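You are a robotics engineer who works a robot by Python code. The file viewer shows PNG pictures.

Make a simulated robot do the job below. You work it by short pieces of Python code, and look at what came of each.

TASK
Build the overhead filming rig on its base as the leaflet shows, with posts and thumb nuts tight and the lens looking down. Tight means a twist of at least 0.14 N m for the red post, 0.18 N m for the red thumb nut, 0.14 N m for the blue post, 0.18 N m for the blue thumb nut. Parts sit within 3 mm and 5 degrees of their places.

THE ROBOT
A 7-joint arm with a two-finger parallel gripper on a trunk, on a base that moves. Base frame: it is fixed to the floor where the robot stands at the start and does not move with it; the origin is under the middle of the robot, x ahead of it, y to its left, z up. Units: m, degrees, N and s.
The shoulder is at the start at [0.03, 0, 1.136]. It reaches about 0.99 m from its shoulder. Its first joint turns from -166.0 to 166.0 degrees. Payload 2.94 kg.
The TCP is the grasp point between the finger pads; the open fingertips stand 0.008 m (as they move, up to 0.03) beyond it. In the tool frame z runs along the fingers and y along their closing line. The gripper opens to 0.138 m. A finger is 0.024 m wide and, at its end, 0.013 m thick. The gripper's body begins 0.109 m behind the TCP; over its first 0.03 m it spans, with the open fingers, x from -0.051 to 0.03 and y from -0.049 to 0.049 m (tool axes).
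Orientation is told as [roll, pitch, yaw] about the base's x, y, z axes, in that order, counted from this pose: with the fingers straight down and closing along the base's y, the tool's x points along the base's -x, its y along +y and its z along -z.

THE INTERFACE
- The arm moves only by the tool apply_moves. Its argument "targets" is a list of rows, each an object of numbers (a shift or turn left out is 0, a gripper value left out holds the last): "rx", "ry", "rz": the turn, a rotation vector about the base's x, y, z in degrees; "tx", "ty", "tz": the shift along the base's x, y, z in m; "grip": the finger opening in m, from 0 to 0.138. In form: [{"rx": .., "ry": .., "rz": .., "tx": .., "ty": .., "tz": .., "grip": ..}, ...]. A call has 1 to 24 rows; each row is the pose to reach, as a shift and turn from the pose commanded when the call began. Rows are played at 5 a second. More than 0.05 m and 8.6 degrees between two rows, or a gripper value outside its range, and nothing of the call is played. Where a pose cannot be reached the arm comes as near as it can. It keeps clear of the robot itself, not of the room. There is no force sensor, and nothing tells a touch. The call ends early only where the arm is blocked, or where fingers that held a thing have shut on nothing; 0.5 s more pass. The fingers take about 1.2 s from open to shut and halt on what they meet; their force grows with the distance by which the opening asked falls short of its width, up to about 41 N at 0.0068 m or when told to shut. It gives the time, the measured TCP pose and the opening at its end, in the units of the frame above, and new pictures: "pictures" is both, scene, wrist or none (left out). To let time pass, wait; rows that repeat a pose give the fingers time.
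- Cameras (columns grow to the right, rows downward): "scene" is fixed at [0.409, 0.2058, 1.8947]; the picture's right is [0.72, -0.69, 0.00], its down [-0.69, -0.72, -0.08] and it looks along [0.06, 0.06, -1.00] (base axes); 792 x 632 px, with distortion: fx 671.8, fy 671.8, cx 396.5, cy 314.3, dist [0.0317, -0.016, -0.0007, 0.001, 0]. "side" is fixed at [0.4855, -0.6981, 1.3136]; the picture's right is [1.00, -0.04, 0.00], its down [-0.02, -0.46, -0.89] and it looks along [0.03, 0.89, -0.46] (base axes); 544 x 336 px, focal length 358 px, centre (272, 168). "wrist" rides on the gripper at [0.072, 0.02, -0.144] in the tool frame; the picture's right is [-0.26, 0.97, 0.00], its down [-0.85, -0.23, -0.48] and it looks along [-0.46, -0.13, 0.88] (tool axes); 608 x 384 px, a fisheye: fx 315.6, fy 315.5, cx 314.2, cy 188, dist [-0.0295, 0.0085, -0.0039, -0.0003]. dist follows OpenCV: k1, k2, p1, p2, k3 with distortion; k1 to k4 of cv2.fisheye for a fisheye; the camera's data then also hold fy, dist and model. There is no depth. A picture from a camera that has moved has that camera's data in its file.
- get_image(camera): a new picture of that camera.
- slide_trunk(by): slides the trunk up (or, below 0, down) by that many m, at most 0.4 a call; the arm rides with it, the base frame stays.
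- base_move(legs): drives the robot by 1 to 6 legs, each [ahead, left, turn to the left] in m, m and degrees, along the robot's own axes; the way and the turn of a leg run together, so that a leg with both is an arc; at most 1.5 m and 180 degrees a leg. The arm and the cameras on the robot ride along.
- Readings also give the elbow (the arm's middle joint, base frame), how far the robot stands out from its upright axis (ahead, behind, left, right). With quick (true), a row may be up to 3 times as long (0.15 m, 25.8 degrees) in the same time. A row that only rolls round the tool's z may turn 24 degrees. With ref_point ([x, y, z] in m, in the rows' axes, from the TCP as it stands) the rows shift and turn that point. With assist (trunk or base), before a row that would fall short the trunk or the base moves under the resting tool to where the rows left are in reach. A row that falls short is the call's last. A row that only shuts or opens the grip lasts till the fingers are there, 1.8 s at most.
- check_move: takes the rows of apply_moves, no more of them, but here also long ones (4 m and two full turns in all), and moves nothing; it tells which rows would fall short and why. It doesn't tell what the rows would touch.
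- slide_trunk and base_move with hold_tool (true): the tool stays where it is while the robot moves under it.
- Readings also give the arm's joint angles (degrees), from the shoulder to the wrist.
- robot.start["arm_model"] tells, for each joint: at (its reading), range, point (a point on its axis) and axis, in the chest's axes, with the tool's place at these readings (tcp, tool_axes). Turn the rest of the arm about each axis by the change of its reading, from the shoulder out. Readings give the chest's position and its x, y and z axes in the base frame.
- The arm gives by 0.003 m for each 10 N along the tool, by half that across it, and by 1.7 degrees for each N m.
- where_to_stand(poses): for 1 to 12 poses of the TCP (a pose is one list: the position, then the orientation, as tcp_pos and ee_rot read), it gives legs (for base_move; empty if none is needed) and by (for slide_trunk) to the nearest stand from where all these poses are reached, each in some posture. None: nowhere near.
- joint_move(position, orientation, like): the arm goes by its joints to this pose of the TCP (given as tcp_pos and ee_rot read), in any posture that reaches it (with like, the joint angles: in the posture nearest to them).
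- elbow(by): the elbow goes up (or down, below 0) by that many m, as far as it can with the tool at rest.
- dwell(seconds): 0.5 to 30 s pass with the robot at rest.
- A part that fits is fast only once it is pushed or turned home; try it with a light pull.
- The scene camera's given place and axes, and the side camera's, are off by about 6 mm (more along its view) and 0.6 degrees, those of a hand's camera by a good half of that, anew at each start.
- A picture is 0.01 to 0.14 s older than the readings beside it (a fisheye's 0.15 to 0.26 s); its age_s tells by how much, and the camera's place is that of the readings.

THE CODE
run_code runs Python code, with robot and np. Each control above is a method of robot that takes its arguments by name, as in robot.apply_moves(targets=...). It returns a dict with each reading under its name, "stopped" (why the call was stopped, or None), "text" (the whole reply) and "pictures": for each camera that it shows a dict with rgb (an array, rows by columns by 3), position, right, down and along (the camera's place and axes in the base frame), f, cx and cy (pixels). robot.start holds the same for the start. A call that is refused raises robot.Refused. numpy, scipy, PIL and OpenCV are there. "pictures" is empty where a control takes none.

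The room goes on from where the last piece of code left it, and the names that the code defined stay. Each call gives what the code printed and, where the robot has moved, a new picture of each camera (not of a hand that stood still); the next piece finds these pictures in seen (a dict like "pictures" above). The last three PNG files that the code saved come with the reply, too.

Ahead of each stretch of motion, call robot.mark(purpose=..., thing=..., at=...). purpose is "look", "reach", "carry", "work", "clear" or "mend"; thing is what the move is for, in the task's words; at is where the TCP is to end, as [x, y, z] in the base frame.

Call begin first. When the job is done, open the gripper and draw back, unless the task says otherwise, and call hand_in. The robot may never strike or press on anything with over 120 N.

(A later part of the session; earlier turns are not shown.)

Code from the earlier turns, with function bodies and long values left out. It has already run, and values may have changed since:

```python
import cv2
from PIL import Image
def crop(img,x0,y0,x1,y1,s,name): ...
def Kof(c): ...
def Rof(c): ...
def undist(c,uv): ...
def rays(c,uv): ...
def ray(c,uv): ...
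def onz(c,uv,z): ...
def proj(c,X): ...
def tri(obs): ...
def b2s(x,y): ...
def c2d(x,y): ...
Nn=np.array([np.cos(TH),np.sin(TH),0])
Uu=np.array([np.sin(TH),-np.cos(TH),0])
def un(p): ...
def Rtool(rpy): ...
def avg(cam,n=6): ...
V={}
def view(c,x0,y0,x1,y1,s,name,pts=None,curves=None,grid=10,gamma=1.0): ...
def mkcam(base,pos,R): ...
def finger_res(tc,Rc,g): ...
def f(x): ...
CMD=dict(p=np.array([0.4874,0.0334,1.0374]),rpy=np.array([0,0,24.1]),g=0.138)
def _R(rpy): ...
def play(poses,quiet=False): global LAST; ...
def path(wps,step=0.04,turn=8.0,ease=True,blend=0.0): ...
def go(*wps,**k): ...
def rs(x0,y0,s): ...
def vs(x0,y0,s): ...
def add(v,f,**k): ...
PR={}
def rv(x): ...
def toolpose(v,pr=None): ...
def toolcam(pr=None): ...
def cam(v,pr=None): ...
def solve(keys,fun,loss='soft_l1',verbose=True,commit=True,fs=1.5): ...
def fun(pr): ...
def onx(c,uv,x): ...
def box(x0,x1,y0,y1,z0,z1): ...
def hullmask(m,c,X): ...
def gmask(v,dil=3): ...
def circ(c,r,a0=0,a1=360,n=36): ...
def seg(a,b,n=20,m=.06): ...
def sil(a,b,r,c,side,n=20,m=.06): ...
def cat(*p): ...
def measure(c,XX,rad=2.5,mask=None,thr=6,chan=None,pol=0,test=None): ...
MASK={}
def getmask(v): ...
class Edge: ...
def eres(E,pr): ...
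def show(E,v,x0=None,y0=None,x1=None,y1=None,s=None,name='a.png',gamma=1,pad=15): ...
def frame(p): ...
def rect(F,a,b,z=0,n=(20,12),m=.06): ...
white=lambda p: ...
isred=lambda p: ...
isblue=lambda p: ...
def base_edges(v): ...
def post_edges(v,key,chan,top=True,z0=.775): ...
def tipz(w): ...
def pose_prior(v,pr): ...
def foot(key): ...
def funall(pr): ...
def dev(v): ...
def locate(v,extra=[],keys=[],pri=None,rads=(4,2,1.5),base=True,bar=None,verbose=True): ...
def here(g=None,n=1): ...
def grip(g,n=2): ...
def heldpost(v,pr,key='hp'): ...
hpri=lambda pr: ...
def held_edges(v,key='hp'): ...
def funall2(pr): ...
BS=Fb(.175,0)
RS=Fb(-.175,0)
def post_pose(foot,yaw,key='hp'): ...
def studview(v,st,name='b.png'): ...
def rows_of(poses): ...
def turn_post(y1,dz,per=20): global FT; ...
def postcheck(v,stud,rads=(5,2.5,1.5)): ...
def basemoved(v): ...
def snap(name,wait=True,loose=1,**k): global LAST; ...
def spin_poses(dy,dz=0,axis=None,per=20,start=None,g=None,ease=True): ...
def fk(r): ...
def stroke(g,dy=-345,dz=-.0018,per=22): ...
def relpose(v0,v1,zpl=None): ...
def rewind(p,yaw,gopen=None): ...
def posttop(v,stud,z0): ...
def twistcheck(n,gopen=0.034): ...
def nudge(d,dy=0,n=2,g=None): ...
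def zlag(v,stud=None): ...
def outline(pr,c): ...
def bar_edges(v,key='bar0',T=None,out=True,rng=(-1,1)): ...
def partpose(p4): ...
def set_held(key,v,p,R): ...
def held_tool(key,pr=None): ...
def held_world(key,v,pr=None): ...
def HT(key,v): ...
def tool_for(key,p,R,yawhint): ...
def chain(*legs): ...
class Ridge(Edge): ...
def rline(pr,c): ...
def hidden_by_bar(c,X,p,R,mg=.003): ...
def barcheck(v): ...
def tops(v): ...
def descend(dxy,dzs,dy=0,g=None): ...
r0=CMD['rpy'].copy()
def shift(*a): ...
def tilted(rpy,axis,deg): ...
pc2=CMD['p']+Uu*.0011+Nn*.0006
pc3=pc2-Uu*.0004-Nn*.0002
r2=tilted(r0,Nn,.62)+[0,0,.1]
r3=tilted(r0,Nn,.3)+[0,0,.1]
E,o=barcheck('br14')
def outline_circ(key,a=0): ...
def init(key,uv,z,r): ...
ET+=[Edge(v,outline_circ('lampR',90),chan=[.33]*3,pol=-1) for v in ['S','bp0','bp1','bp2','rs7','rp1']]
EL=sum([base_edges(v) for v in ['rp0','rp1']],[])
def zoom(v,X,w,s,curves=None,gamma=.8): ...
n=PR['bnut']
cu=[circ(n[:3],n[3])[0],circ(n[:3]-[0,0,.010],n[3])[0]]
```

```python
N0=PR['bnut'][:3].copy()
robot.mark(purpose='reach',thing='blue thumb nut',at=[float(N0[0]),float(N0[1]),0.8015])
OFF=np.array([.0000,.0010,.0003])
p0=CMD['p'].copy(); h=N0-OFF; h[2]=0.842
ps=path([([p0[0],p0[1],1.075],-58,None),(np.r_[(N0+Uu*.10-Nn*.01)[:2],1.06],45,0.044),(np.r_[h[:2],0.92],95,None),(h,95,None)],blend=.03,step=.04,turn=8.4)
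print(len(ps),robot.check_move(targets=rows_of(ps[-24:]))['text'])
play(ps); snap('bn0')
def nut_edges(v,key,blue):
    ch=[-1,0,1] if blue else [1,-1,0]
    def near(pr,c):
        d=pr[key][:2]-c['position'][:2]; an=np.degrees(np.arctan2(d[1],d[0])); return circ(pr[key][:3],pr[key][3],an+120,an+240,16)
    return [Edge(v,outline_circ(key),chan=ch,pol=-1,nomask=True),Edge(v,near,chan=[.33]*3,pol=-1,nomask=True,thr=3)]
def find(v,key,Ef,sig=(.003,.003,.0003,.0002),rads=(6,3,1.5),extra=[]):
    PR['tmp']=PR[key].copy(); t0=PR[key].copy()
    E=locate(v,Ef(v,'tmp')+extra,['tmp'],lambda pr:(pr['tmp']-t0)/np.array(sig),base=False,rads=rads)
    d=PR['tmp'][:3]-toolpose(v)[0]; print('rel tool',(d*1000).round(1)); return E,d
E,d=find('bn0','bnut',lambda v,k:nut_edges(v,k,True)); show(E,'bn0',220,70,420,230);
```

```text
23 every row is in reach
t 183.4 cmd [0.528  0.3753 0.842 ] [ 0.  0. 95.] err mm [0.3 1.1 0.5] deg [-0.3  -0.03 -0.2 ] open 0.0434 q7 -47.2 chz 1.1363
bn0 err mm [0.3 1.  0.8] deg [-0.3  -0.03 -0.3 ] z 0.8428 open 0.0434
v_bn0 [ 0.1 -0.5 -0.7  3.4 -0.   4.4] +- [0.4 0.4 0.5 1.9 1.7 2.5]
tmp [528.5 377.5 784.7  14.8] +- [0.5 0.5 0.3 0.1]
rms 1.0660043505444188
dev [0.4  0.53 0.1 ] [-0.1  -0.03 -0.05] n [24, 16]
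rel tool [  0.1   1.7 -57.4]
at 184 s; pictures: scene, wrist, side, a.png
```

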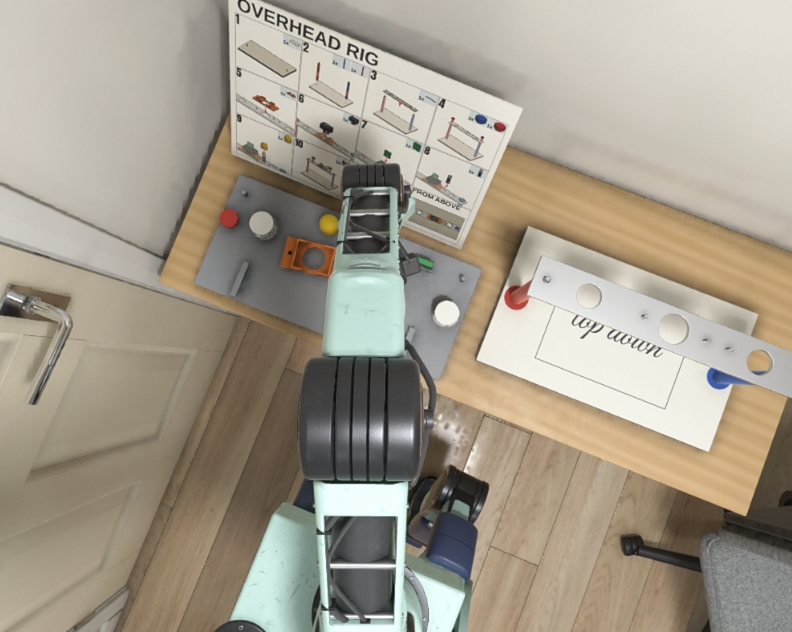

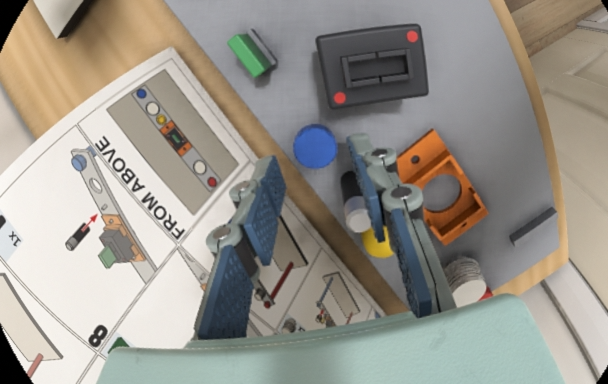

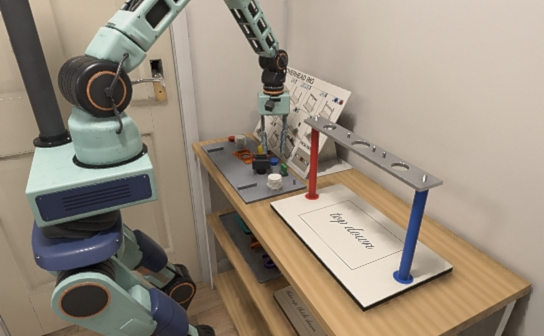

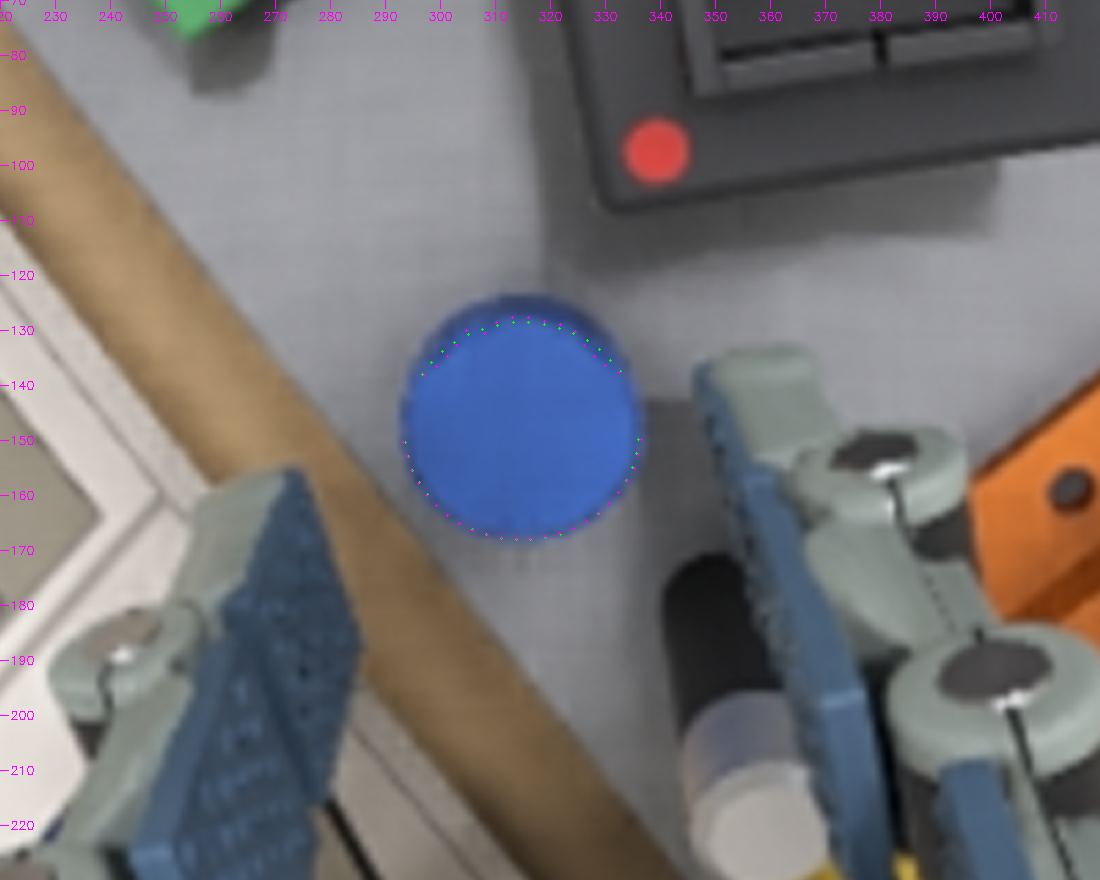

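```python
go((np.r_[CMD['p'][:2]+[.0001,.0013],0.8015],95,None),step=.02)
grip(0.0,3); snap('bn1')
E,d=find('bn1','bnut',lambda v,k:nut_edges(v,k,True)); show(E,'bn1',250,110,400,230,6)
im=view(V['bn0']['W'],100,60,250,220,7,'b.png',grid=0)
```

```text
t 185.1 cmd [0.5281 0.3766 0.8015] [ 0.  0. 95.] err mm [0.1 1.5 0.7] deg [-0.3  -0.03  0.3 ] open 0.0434 q7 -47.1 chz 1.1363
t 186.2 cmd [0.5281 0.3766 0.8015] [ 0.  0. 95.] err mm [0.2 1.5 0.8] deg [-0.3  -0.03  0.3 ] open 0.0294 q7 -47.1 chz 1.1363
bn1 err mm [0.2 1.5 0.8] deg [-0.3  -0.03  0.3 ] z 0.8023 open 0.0294
v_bn1 [ 0.2 -0.4 -0.7  2.2 -0.1 -2.6] +- [0.4 0.5 0.5 2.1 1.7 1.9]
tmp [528.8 377.1 784.7  14.8] +- [0.5 0.6 0.3 0.1]
rms 1.042440923229088
dev [0.38 1.03 0.1 ] [-0.17 -0.03  0.15] n [24, 12]
rel tool [  0.3  -0.5 -16.9]
at 187 s; pictures: scene, wrist, side, a.png, b.png
```

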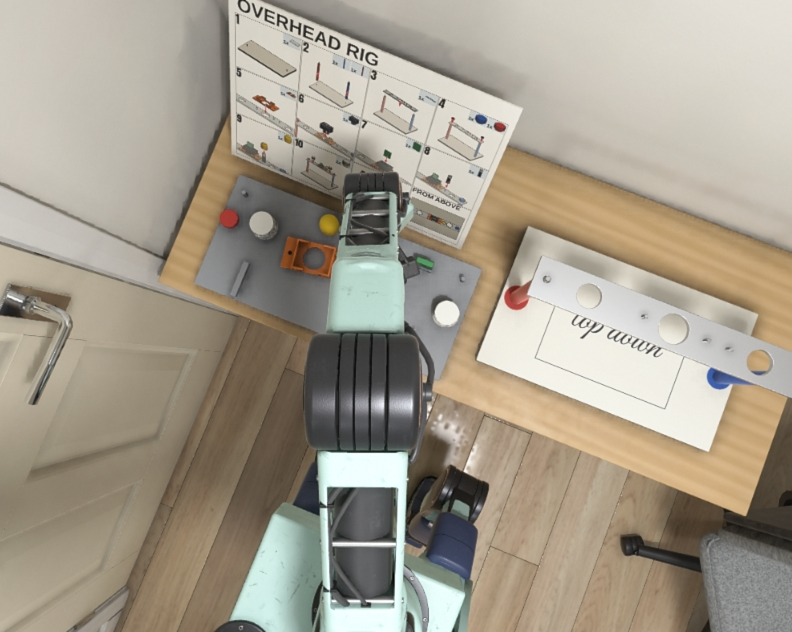

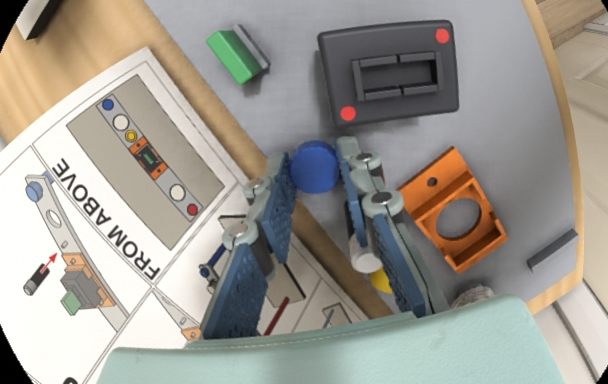

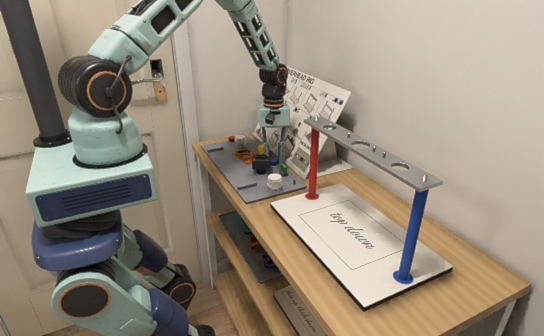

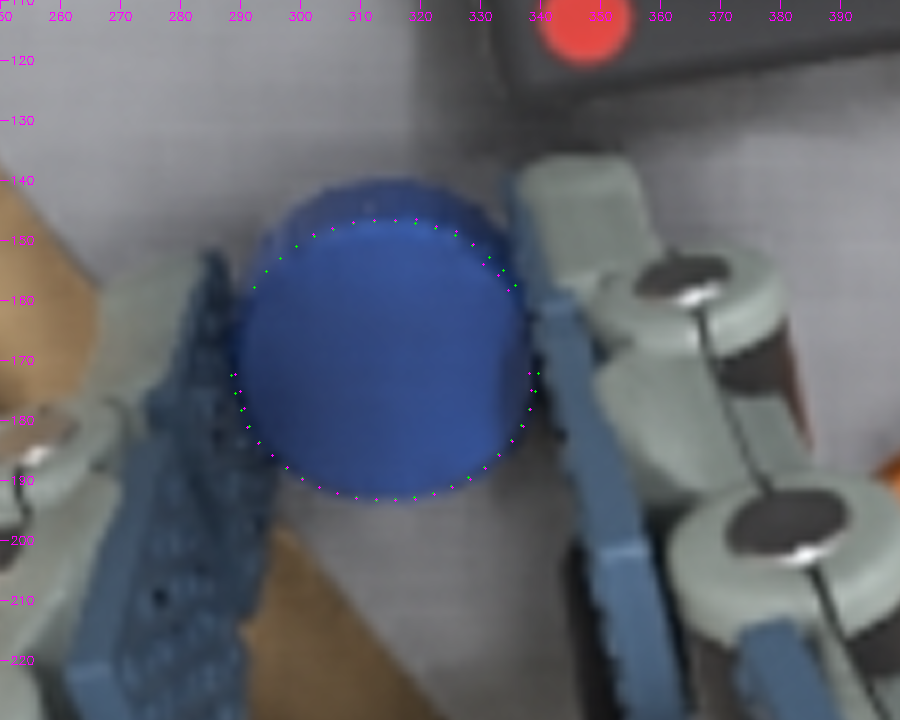

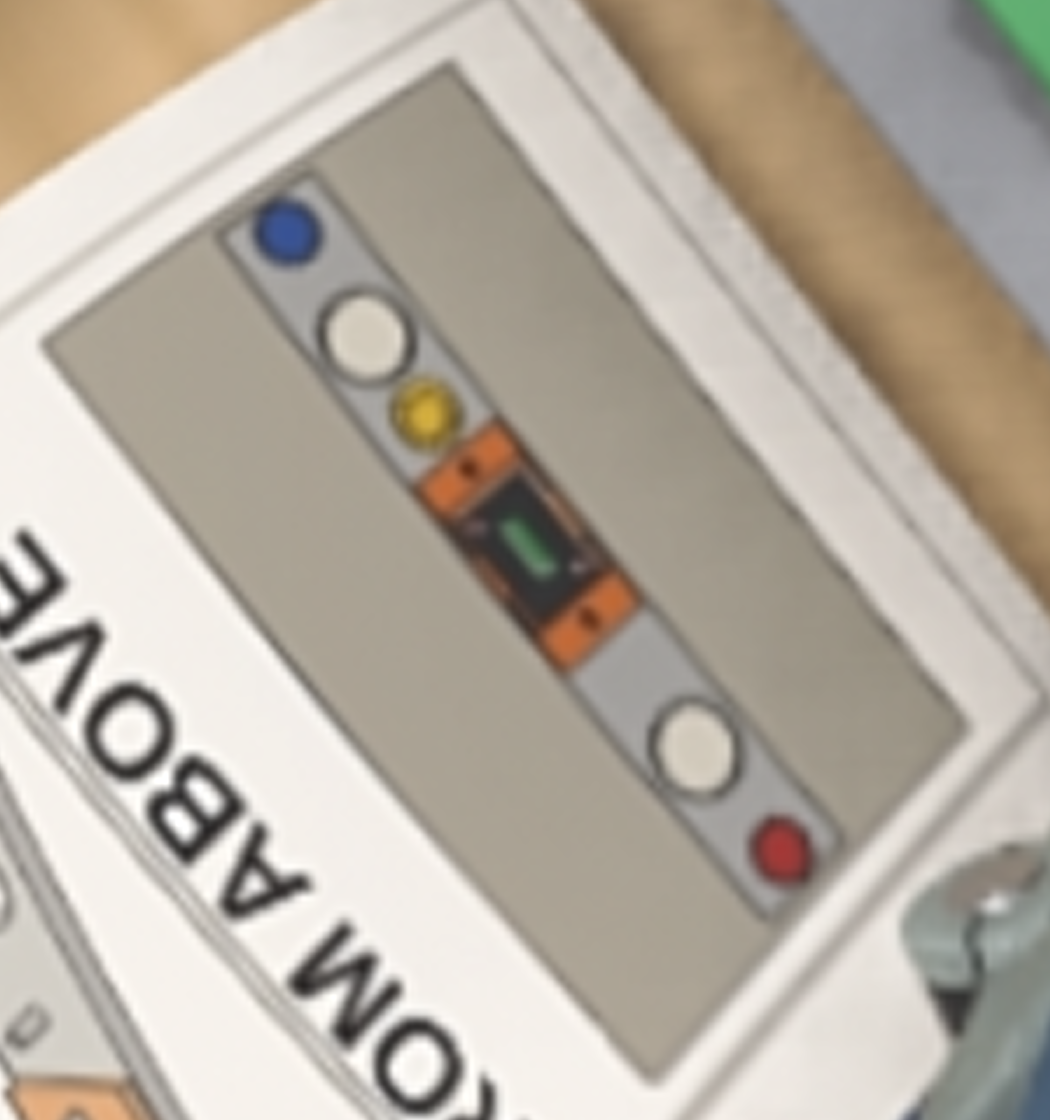

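```python
set_held('hn','bn1',PR['tmp'][:3],np.eye(3))
E=bar_edges('S:bn1','bar1')+bar_edges('D:bn1','bar1',out=False)[1:]
for rad in (2,1.3):
    for e in E: e.meas(rad)
    solve(['bar1'],lambda pr:eres(E,pr),verbose=rad<2)
print(un(PR['bar1'][:3]-PR['base'][:3])*1000,np.degrees(PR['bar1'][3]-PR['base'][3]))
F1=frame(PR['bar1']); BT=F1(.175,0); RT=F1(-.175,0); print(BT,RT)
robot.mark(purpose='carry',thing='blue thumb nut',at=[float(BT[0]),float(BT[1]),1.042])
def over(key,X,yaw,off): return np.array(X)-Rtool([0,0,yaw])@held_tool(key)[0]-off
NH=.018
hv=over('hn',BT+[0,0,NH+.017],155,np.array([.0006,.0008,.0005])); p0=CMD['p'].copy(); print(hv)
m=p0+Uu*.06; m[2]=1.085
ps=chain(([(p0+[0,0,.02],95,None)],dict(step=.012,ease=False)),([(p0+[0,0,.13],95,None),(m,108,None),(hv+[0,0,.03],152,None),(hv,155,None)],dict(step=.042,blend=.04)))
print(len(ps),robot.check_move(targets=rows_of(ps[-24:]))['text'])
play(ps); snap('bn2')
def held_circ_edges(v,key,r,ch,dz=0):
    def mk(a0,a1,n):
        def f(pr,c):
            p,R=held_world(key,v,pr); p=p+[0,0,dz]; d=p-c['position']; an=np.degrees(np.arctan2(d[1],d[0])); return circ(p,r,an+a0,an+a1,n)
        return f
    return [Edge(v,mk(-60,60,18),chan=ch,pol=-1,nomask=True),Edge(v,mk(120,240,16),chan=[.33]*3,pol=-1,nomask=True,thr=3)]
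def cylpts(p,r,z0,z1): return np.r_[circ(p+[0,0,z0],r,n=16)[0],circ(p+[0,0,z1],r,n=16)[0]]
ONBAR=[]   # hulls of things standing on the bar
def rigcheck(v,key,Eh,hull,target,sig=(.0005,.0005,.0002,1e-4,1e-4,1e-4),rads=(6,3,1.5),extra=[]):
    PR.setdefault('v_'+v,np.zeros(6)); solve(['v_'+v],lambda pr:pose_prior(v,pr),verbose=False); h0=PR[key].copy()
    m=gmask(v); c=cam(v)
    for X in ([hull(*held_world(key,v))] if hull else [])+ONBAR: hullmask(m,c,X)
    MASK[v]=cv2.dilate(m,np.ones((5,5),np.uint8))
    Eb=base_edges(v)+[Ridge(v,rline)]; Er=bar_edges(v,'bar1')[1:]+list(extra)
    for e in Eb: e.sig*=2
    for rad in rads:
        for e in Eb+Er: e.meas(rad)
        for e in Eh: e.meas(min(rad,3))
        for e in Eb: e.ok&=~hidden_by_bar(cam(v),e.f(PR,cam(v))[0],*partpose(PR['bar1']),mg=.005)
        solve(['v_'+v,key],lambda pr:np.r_[eres(Eb+Er+Eh,pr),pose_prior(v,pr),(pr[key]-h0)/np.array(sig)],verbose=False)
    E=Eb+Er+Eh; p,R=held_world(key,v); d=p-target
    print(v,'dev',*[x.round(2) for x in dev(v)],'inhand',(held_tool(key)[0]*1000).round(1),np.degrees(PR[key][3:]).round(2),[int(e.ok.sum()) for e in E],'rms %.2f'%np.sqrt(np.mean(eres(E,PR)**2)))
    print('   part - target xyz',(d*1000).round(2),'un',(un(d)*1000).round(2)[:2]); V[v]['E']=E; return E,d
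def nutcheck(v,T,blue): return rigcheck(v,'hn',held_circ_edges(v,'hn',.0148,[-1,0,1] if blue else [1,-1,0]),lambda p,R:cylpts(p,.016,0,-.018),T+[0,0,NH])
E,d=nutcheck('bn2',BT,True); show(E,'bn2',150,40,480,340,3.2)
Image.fromarray(zoom('D:bn2',BT+[0,0,.015],22,16,[np.array([BT+[0,0,z] for z in np.arange(0,.04,.005)])])).save('b.png')
```

```text
held hn [ 0.5 -0.3 16.9]
bar1 [ 700.7   -0.1 1002.   425.4] +- [0.1 0.1 0.2 0.9]
rms 0.6545489426041485
[ -0.0366   0.9659 227.548 ] -0.23368217621189538
[ 0.7729 -0.1595  1.002 ] [0.6284 0.1593 1.002 ]
[ 0.7717 -0.1604  1.0534]
23 every row is in reach
t 191.9 cmd [ 0.7717 -0.1604  1.0534] [  0.   0. 155.] err mm [0.1 1.4 0.8] deg [-0.17 -0.14  0.2 ] open 0.0294 q7 -170.1 chz 1.136
bn2 err mm [0.1 1.6 0.6] deg [-0.17 -0.14  0.2 ] z 1.054 open 0.0294
bn2 dev [0.15 2.89 0.19] [-0.2   0.03  0.15] inhand [ 0.3 -0.4 16.9] [0. 0. 0.] [56, 0, 27, 31, 7, 12, 18, 8] rms 0.66
   part - target xyz [-0.57  2.24 16.74] un [-2.28  0.42]
at 192 s; pictures: scene, wrist, side, a.png, b.png
```

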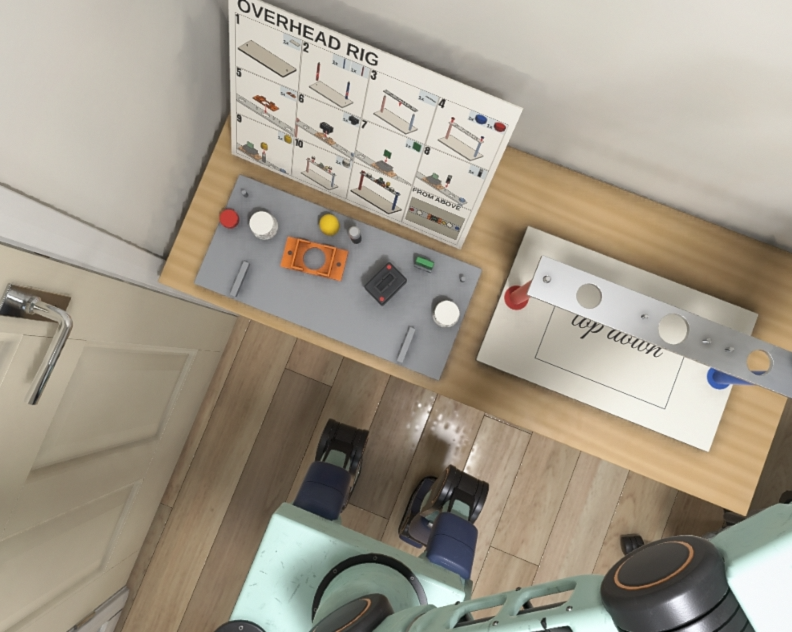

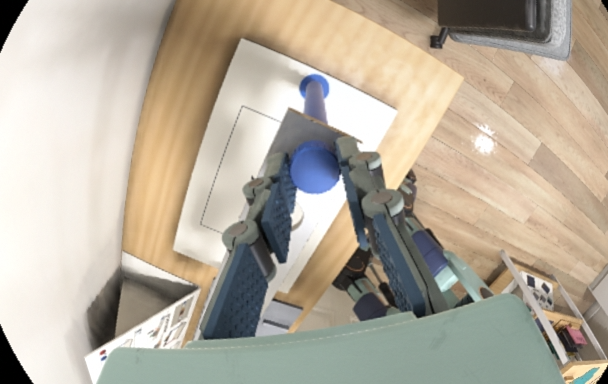

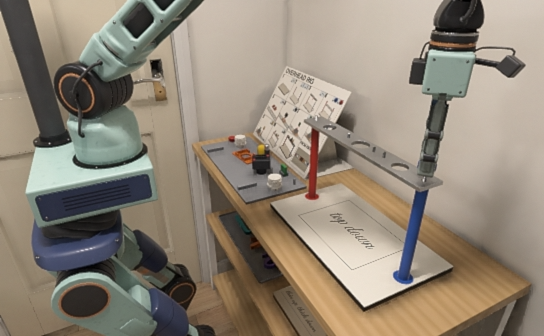

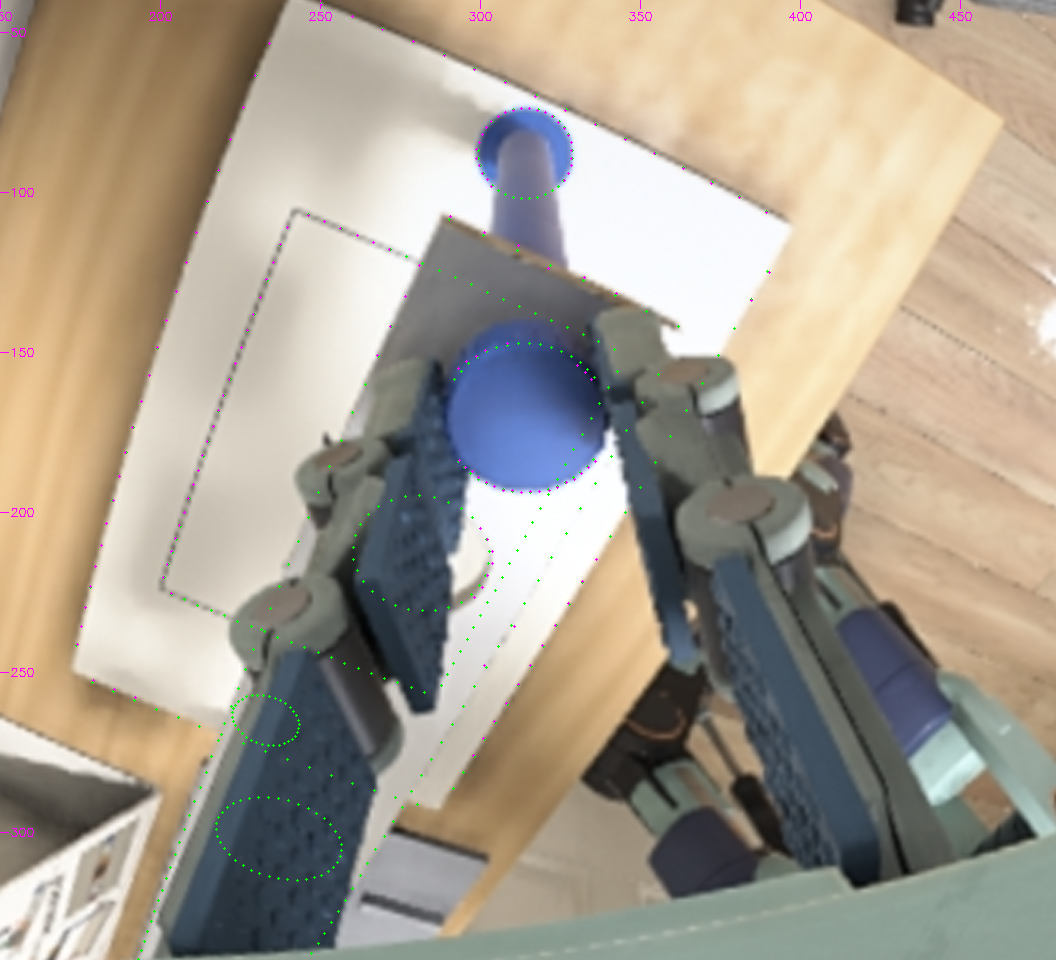

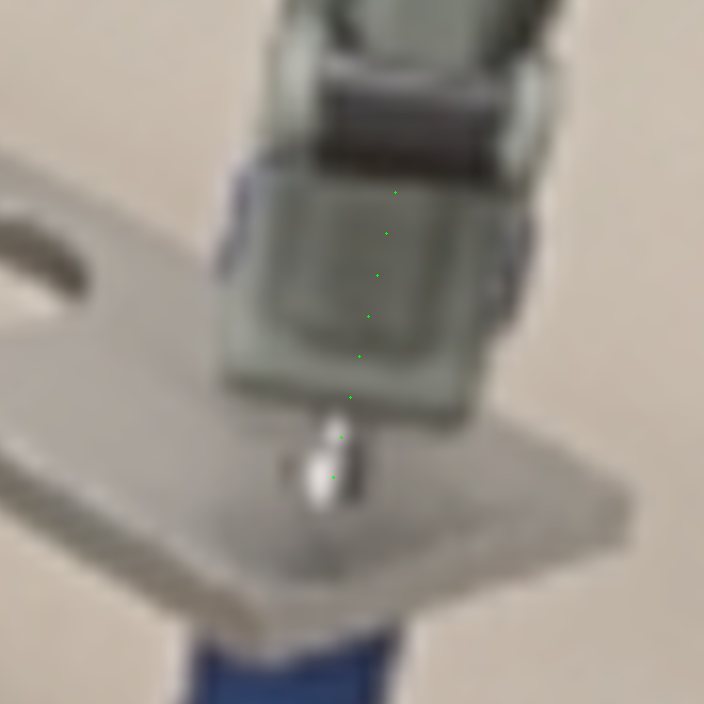

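```python
def bar_sil(pr,c,key='bar1'):
    F=frame(pr[key]); a,b=pr['bard'][:2]; p,R=partpose(PR[key]); o=(c['position']-p)@R; t=-.0072
    z=[t if o[1]<-b else 0,t if o[0]>a else 0,t if o[1]>b else 0,t if o[0]<-a else 0]
    return cat(seg(F(-a,-b,z[0]),F(a,-b,z[0]),90,.008),seg(F(a,-b,z[1]),F(a,b,z[1]),16),seg(F(a,b,z[2]),F(-a,b,z[2]),90,.008),seg(F(-a,b,z[3]),F(-a,-b,z[3]),16))
def hole_sil(pr,c,key='bar1'):
    F=frame(pr[key]); o=[]
    for u,r in ((0,pr['bard'][6]),(pr['bard'][4],pr['bard'][5]),(-pr['bard'][4],pr['bard'][5])):
        d=F(u,0)-c['position']; an=np.degrees(np.arctan2(d[1],d[0])); o.append(circ(F(u,0),r,an+80,an+280,24))
    return cat(*o)
def rig_edges(v):
    Eb=base_edges(v)+[Ridge(v,rline)]
    for e in Eb: e.sig*=1.5
    for st,ch in ((BS,[-1,0,1]),(RS,[1,-1,0])):
        Eb.append(Edge(v,lambda pr,c,st=st:cat(*[sil(st+[0,0,.07],st+[0,0,.22],.0108,c,s,n=16) for s in (-1,1)]),sig=.8))
    return Eb,[Edge(v,bar_sil,sig=.7),Edge(v,hole_sil,sig=.7)]
def rigcheck(v,key,Eh,hull,target,sig=(.0005,.0005,.0002,1e-4,1e-4,1e-4),rads=(6,3,1.5),extra=[]):
    PR.setdefault('v_'+v,np.zeros(6)); solve(['v_'+v],lambda pr:pose_prior(v,pr),verbose=False); h0=PR[key].copy()
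    m=gmask(v); c=cam(v)
    for X in ([hull(*held_world(key,v))] if hull else [])+ONBAR: hullmask(m,c,X)
    MASK[v]=cv2.dilate(m,np.ones((3,3),np.uint8))
    Eb,Er=rig_edges(v); Er+=list(extra)
    for rad in rads:
        for e in Eb+Er: e.meas(rad)
        for e in Eh: e.meas(min(rad,3))
        for e in Eb: e.ok&=~hidden_by_bar(cam(v),e.f(PR,cam(v))[0],*partpose(PR['bar1']),mg=.003)
        solve(['v_'+v,key],lambda pr:np.r_[eres(Eb+Er+Eh,pr),pose_prior(v,pr),(pr[key]-h0)/np.array(sig)],verbose=False)
    E=Eb+Er+Eh; p,R=held_world(key,v); d=p-target
    print(v,'dev',*[x.round(2) for x in dev(v)],'inhand',(held_tool(key)[0]*1000).round(1),np.degrees(PR[key][3:]).round(2),[int(e.ok.sum()) for e in E],'rms %.2f'%np.sqrt(np.mean(eres(E,PR)**2)))
    print('   part - target xyz',(d*1000).round(2),'un',(un(d)*1000).round(2)[:2]); V[v]['E']=E; V[v]['Erig']=Eb+Er; return E,d
PR['bar1']=np.r_[(PR['base'][:3]+Nn*.0007-Uu*.0001)[:2],1.0022,PR['base'][3]-.001]
F1=frame(PR['bar1']); BT=np.r_[BS[:2],1.0022]+Nn*.0003; RT=np.r_[RS[:2],1.0022]+Nn*.0006-Uu*.0003
E,d=nutcheck('bn2',BT,True); show(E,'bn2',250,70,400,260,5.5)
```

```text
bn2 dev [0.98 2.1  0.38] [-0.12  0.2   0.14] inhand [ 0.3 -0.4 16.8] [0. 0. 0.] [57, 0, 27, 33, 15, 0, 25, 7, 18, 8] rms 0.65
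   part - target xyz [ 0.16  1.51 16.77] un [-1.31  0.77]
at 192 s; pictures: a.png
```

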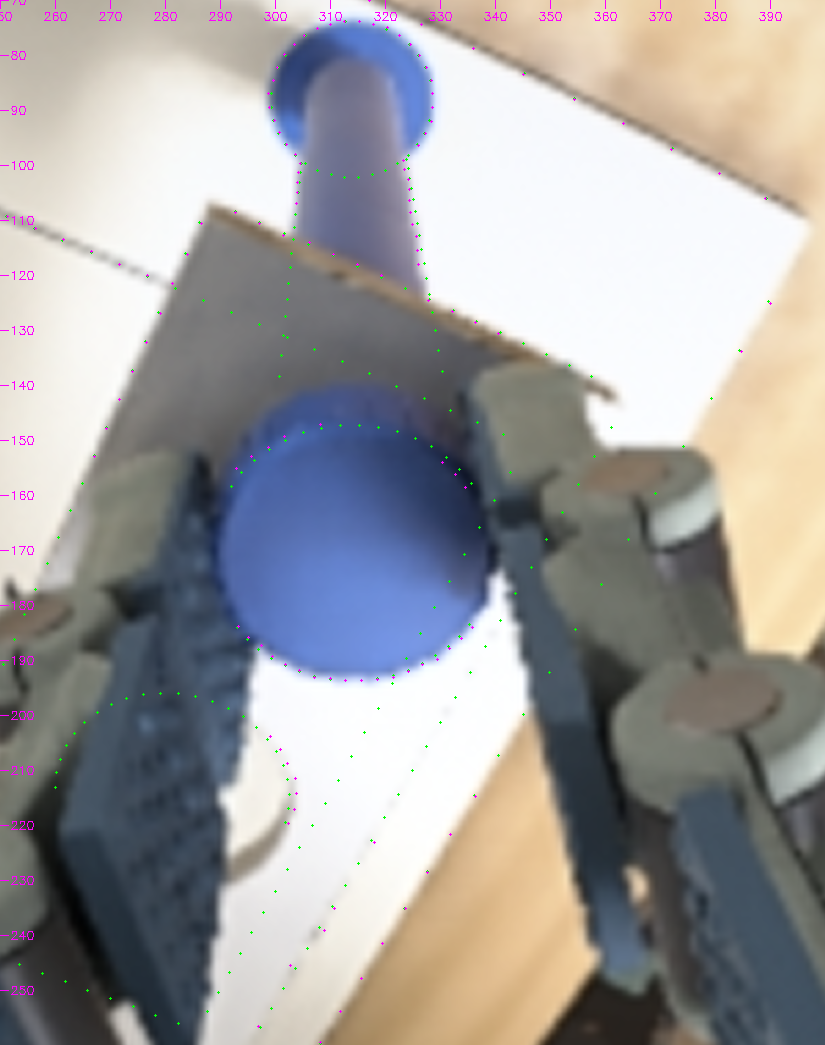

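```python
descend(np.array([-.0001,-.0016]),(-.002,-.005,-.008,-.011,-.0135)); snap('bn3',loose=6); E,d=nutcheck('bn3',BT,True)
Image.fromarray(zoom('D:bn3',BT+[0,0,.015],22,12,[np.array([BT+[0,0,z] for z in np.arange(0,.04,.005)])])).save('b.png')
```

```text
t 193.5 cmd [ 0.7716 -0.162   1.0399] [  0.   0. 155.] err mm [1.  0.9 8.6] deg [-0.12 -0.5   0.1 ] open 0.0294 q7 -170.3 chz 1.137
bn3 err mm [1.  0.9 8.6] deg [-0.12 -0.5   0.1 ] z 1.0485 open 0.0294
bn3 dev [2.13 1.5  8.76] [-0.12 -0.26  0.15] inhand [ 0.3 -0.6 16.8] [0. 0. 0.] [56, 0, 27, 32, 16, 0, 25, 6, 18, 10] rms 0.74
   part - target xyz [ 1.44 -0.52 11.7 ] un [1.07 1.1 ]
at 194 s; pictures: scene, wrist, side, b.png
```

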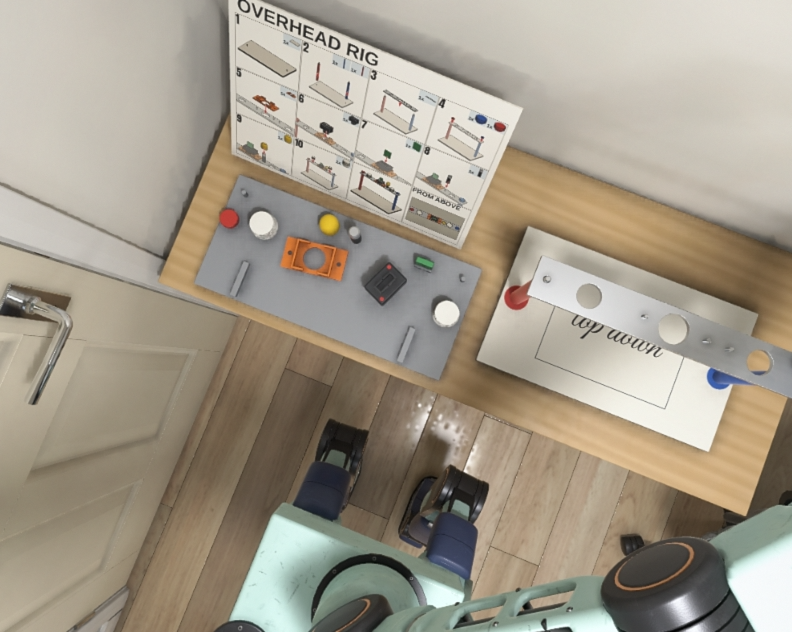

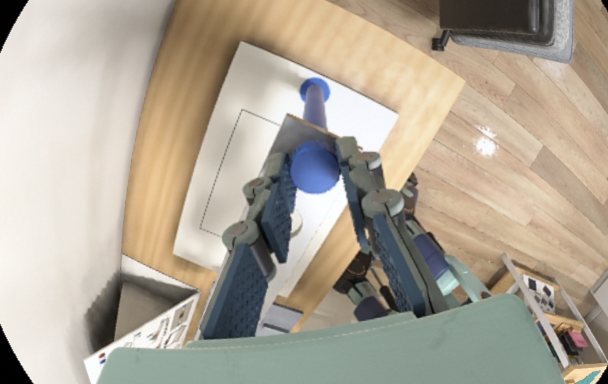

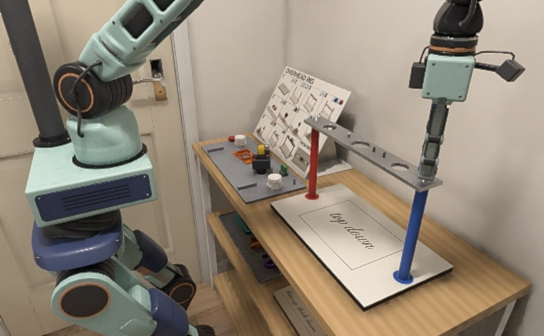

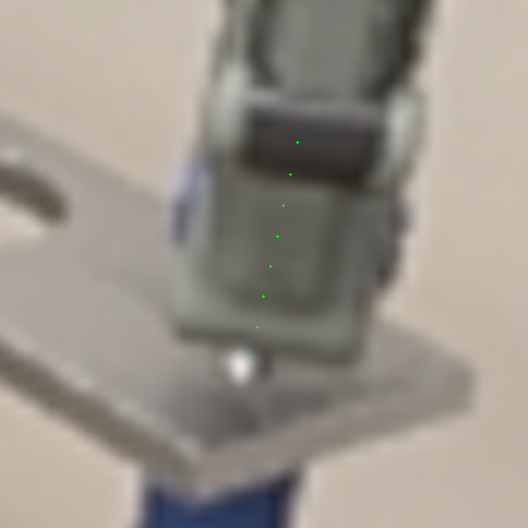

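```python
p0=CMD['p'].copy(); r0=CMD['rpy'].copy(); c_=np.array([-.0012,.0005,0])
play([(p0+[0,0,.0085],r0,None),(p0+c_+[0,0,.0085],r0,None),(p0+c_+[0,0,.007],r0,None),(p0+c_+[0,0,.0055],r0,None)]); snap('bn4',loose=6); E,d=nutcheck('bn4',BT,True)
```

```text
t 195.0 cmd [ 0.7704 -0.1615  1.0454] [  0.   0. 155.] err mm [0.9 1.5 0.9] deg [-0.26 -0.32  0.1 ] open 0.0294 q7 -170.2 chz 1.1368
bn4 err mm [1.  2.2 0.8] deg [-0.22 -0.23  0.1 ] z 1.0462 open 0.0294
bn4 dev [1.94 1.75 0.83] [-0.04  0.07  0.2 ] inhand [ 0.4 -0.7 16.7] [0. 0. 0.] [56, 0, 27, 32, 16, 0, 24, 4, 18, 11] rms 0.71
   part - target xyz [0.03 0.31 9.32] un [-0.27  0.15]
at 196 s; pictures: scene, wrist, side
```

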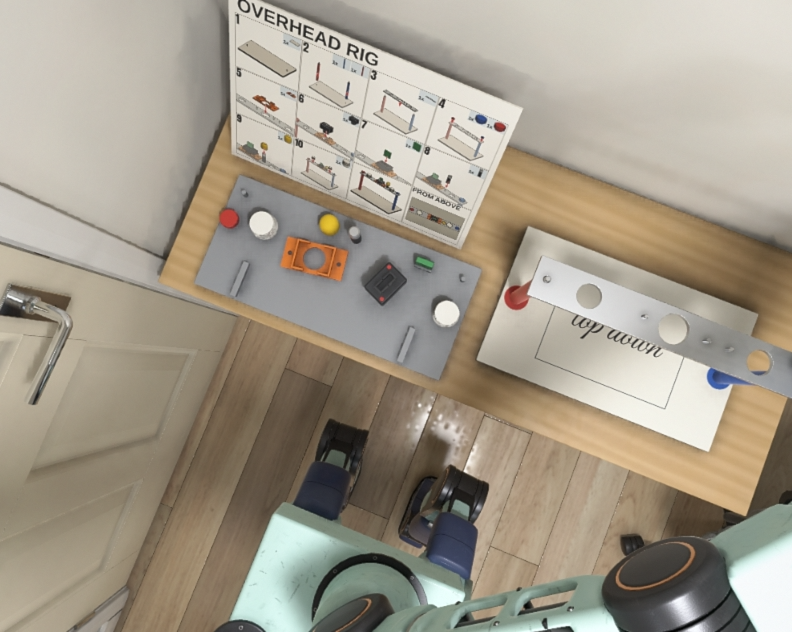

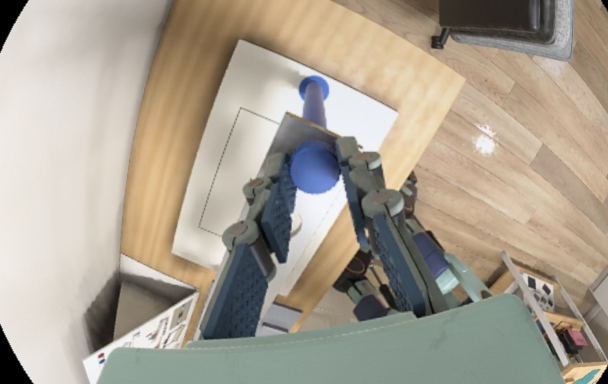

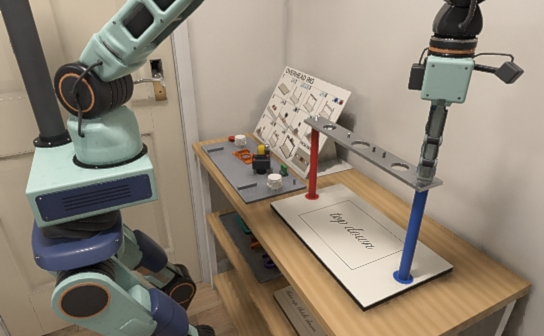

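```python
descend(np.array([0,0]),(-.002,-.004,-.006)); snap('bn5',loose=6); E,d=nutcheck('bn5',BT,True)
```

```text
t 196.3 cmd [ 0.7704 -0.1615  1.0394] [  0.   0. 155.] err mm [1.5 1.7 2.1] deg [-0.17 -0.36  0.1 ] open 0.0294 q7 -170.3 chz 1.1368
bn5 err mm [1.5 1.7 2.1] deg [-0.17 -0.36  0.1 ] z 1.0415 open 0.0294
bn5 dev [2.55 2.46 2.96] [-0.    0.05  0.18] inhand [ 0.3 -0.7 16.7] [0. 0. 0.] [57, 0, 27, 32, 16, 0, 25, 7, 18, 10] rms 0.74
   part - target xyz [0.54 1.01 5.5 ] un [-0.7   0.91]
at 197 s; pictures: scene, wrist, side
```

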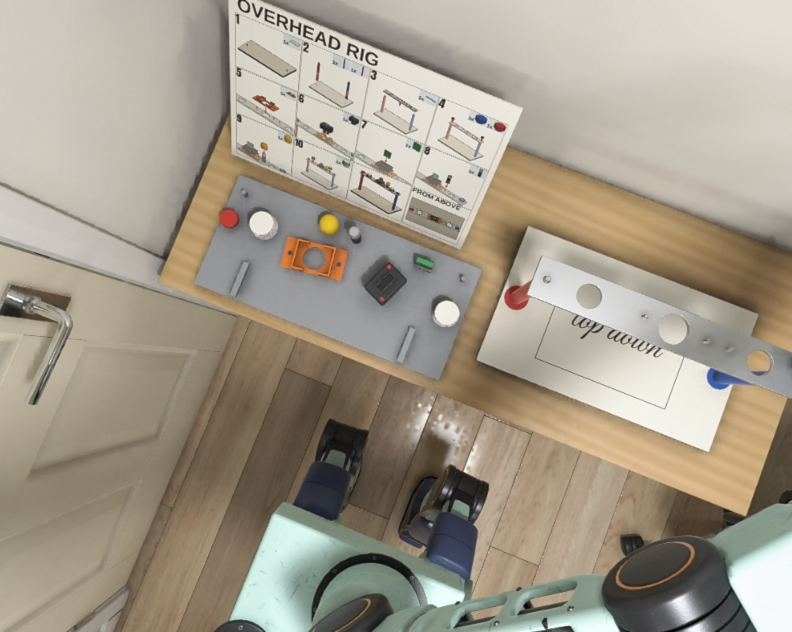

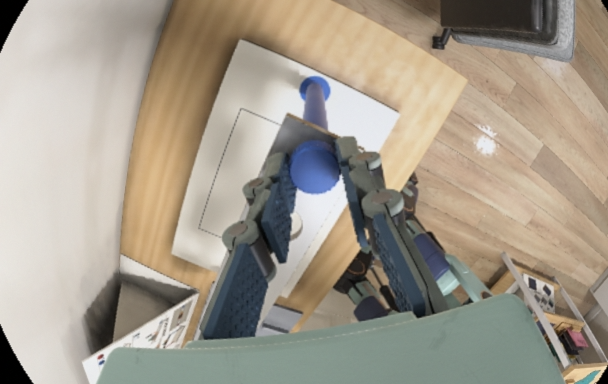

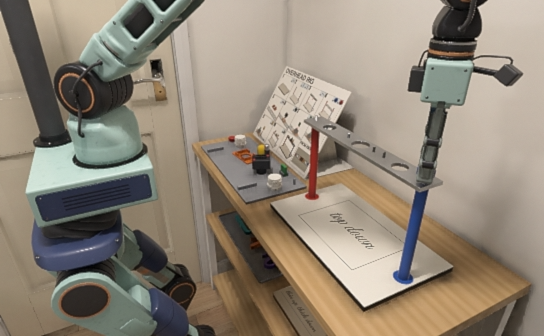

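```python
robot.mark(purpose='work',thing='blue thumb nut',at=[float(BT[0]),float(BT[1]),1.037])
AX=CMD['p']+Rtool(CMD['rpy'])@np.array([.0003,-.0005,0])
sp=spin_poses(-342,-.002,axis=AX,per=21); n=len(sp)
ps=[(p+np.array([.0007,.0005,0])*(i+1)/n,r,g) for i,(p,r,g) in enumerate(sp)]
print(robot.check_move(targets=rows_of(ps))['text'])
play(ps); snap('bn6',loose=6); E,d=nutcheck('bn6',BT,True)
z=toolpose('bn6')[0][2]
play([(np.r_[CMD['p'][:2],z+.002],CMD['rpy'],None)]); print(LAST['tcp_pos'],V['bn6']['pos'])
```

```text
every row is in reach
t 200.8 cmd [ 0.7712 -0.1611  1.0374] [   0.    0. -187.] err mm [-0.2  1.4  3.1] deg [ 0.1  -0.01  0.4 ] open 0.0294 q7 149.1 chz 1.1366
bn6 err mm [-0.2  1.4  3.1] deg [ 0.1  -0.01  0.4 ] z 1.0405 open 0.0294
bn6 dev [2.25 0.93 2.55] [0.25 0.44 0.5 ] inhand [-0.6 -0.6 17.1] [0. 0. 0.] [47, 13, 26, 44, 11, 1, 102, 37, 18, 15] rms 0.74
   part - target xyz [-0.07  0.07  2.65] un [-0.1  -0.03]
t 201.6 cmd [ 0.7712 -0.1611  1.042 ] [   0.    0. -187.] err mm [-0.2  1.4 -1.4] deg [ 0.1  -0.01  0.3 ] open 0.0294 q7 149.2 chz 1.1365
[0.771, -0.1597, 1.0406] [ 0.771  -0.1597  1.0405]
at 202 s; pictures: scene, wrist, side
```

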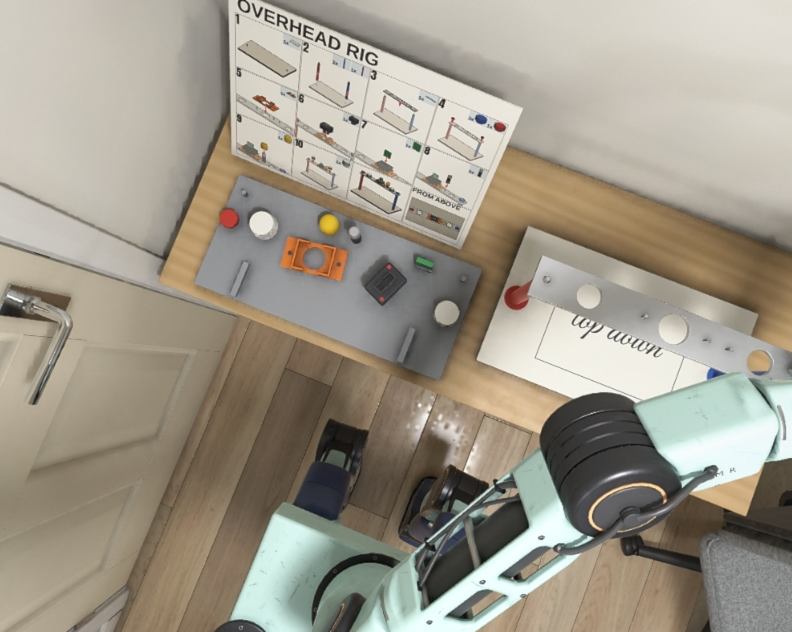

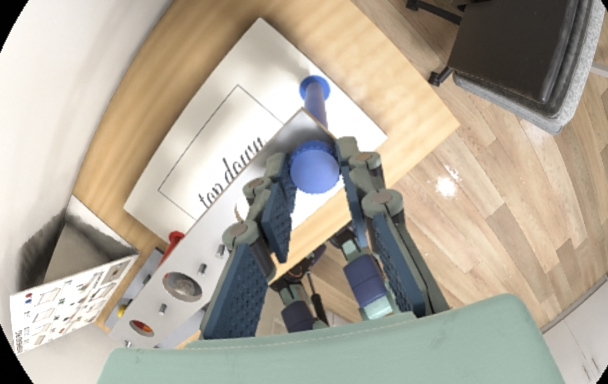

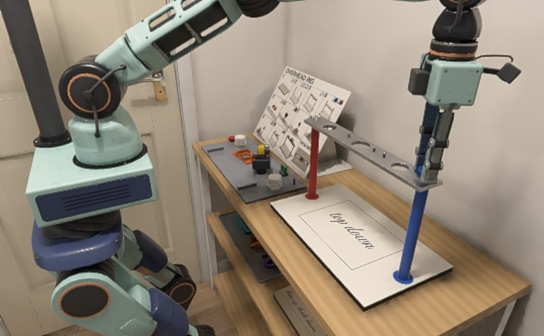

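```python
def nutstroke(name,XY,z,y0,dy,T,blue,pre=.0025,per=21,gopen=0.044):
    rewind([*XY,z],y0,gopen)
    st=(CMD['p']+[0,0,-pre],CMD['rpy'].copy(),0.0)
    sp=spin_poses(dy,dy/360*.00125,start=st,per=per)
    play(here(0.0,3)+sp); snap(name+'a',loose=8); nutcheck(name+'a',T,blue)
    grip(gopen,1); snap(name+'b'); 
    a=V[name+'a'];b=V[name+'b']; u=proj(cam('D'),CMD['p']+[0,0,.15])[0].astype(int)
    s=shift(a['D']['rgb'],b['D']['rgb'],u[0]-18,u[1]-20,u[0]+18,u[1]+15); k=np.diff(proj(cam('D'),[CMD['p']+[0,0,.15],CMD['p']+[0,0,.149]])[:,1])[0]
    print('   release: hand drops %.2f mm (side cam), reading %.1f mm, yaw lag %.2f -> %.2f'%(s[0][1]/k,(a['pos'][2]-b['pos'][2])*1000,(a['rpy'][2]-a['crpy'][2]+180)%360-180,(b['rpy'][2]-b['crpy'][2]+180)%360-180))
    return s[0][1]/k
NX=np.array([0.7718,-0.1605])
play([(np.r_[CMD['p'][:2],1.0400],CMD['rpy'],None)],quiet=True)
k=nutstroke('bn7',NX,1.0405,155,-345,BT,True)
if k>1.5: k=nutstroke('bn8',NX,1.0395,155,-345,BT,True)
```

```text
t 206.3 cmd [ 0.7718 -0.1605  1.0405] [  0.   0. 155.] err mm [ 0.9  1.6 -0.3] deg [-0.18  0.08  0.4 ] open 0.0442 q7 -170.2 chz 1.1372
Traceback (most recent call last):
  File "code81", line 14, in <module>
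    k=nutstroke('bn7',NX,1.0405,155,-345,BT,True)
  File "code81", line 6, in nutstroke
    play(here(0.0,3)+sp); snap(name+'a',loose=8); nutcheck(name+'a',T,blue)
    ~~~~^^^^^^^^^^^^^^^^
  File "code8", line 17, in play
    r=robot.apply_moves(targets=rows_of(ch)); LAST=r
Refused: row 4 steps farther than a row can; nothing moved
at 206 s; pictures: scene, wrist, side
```

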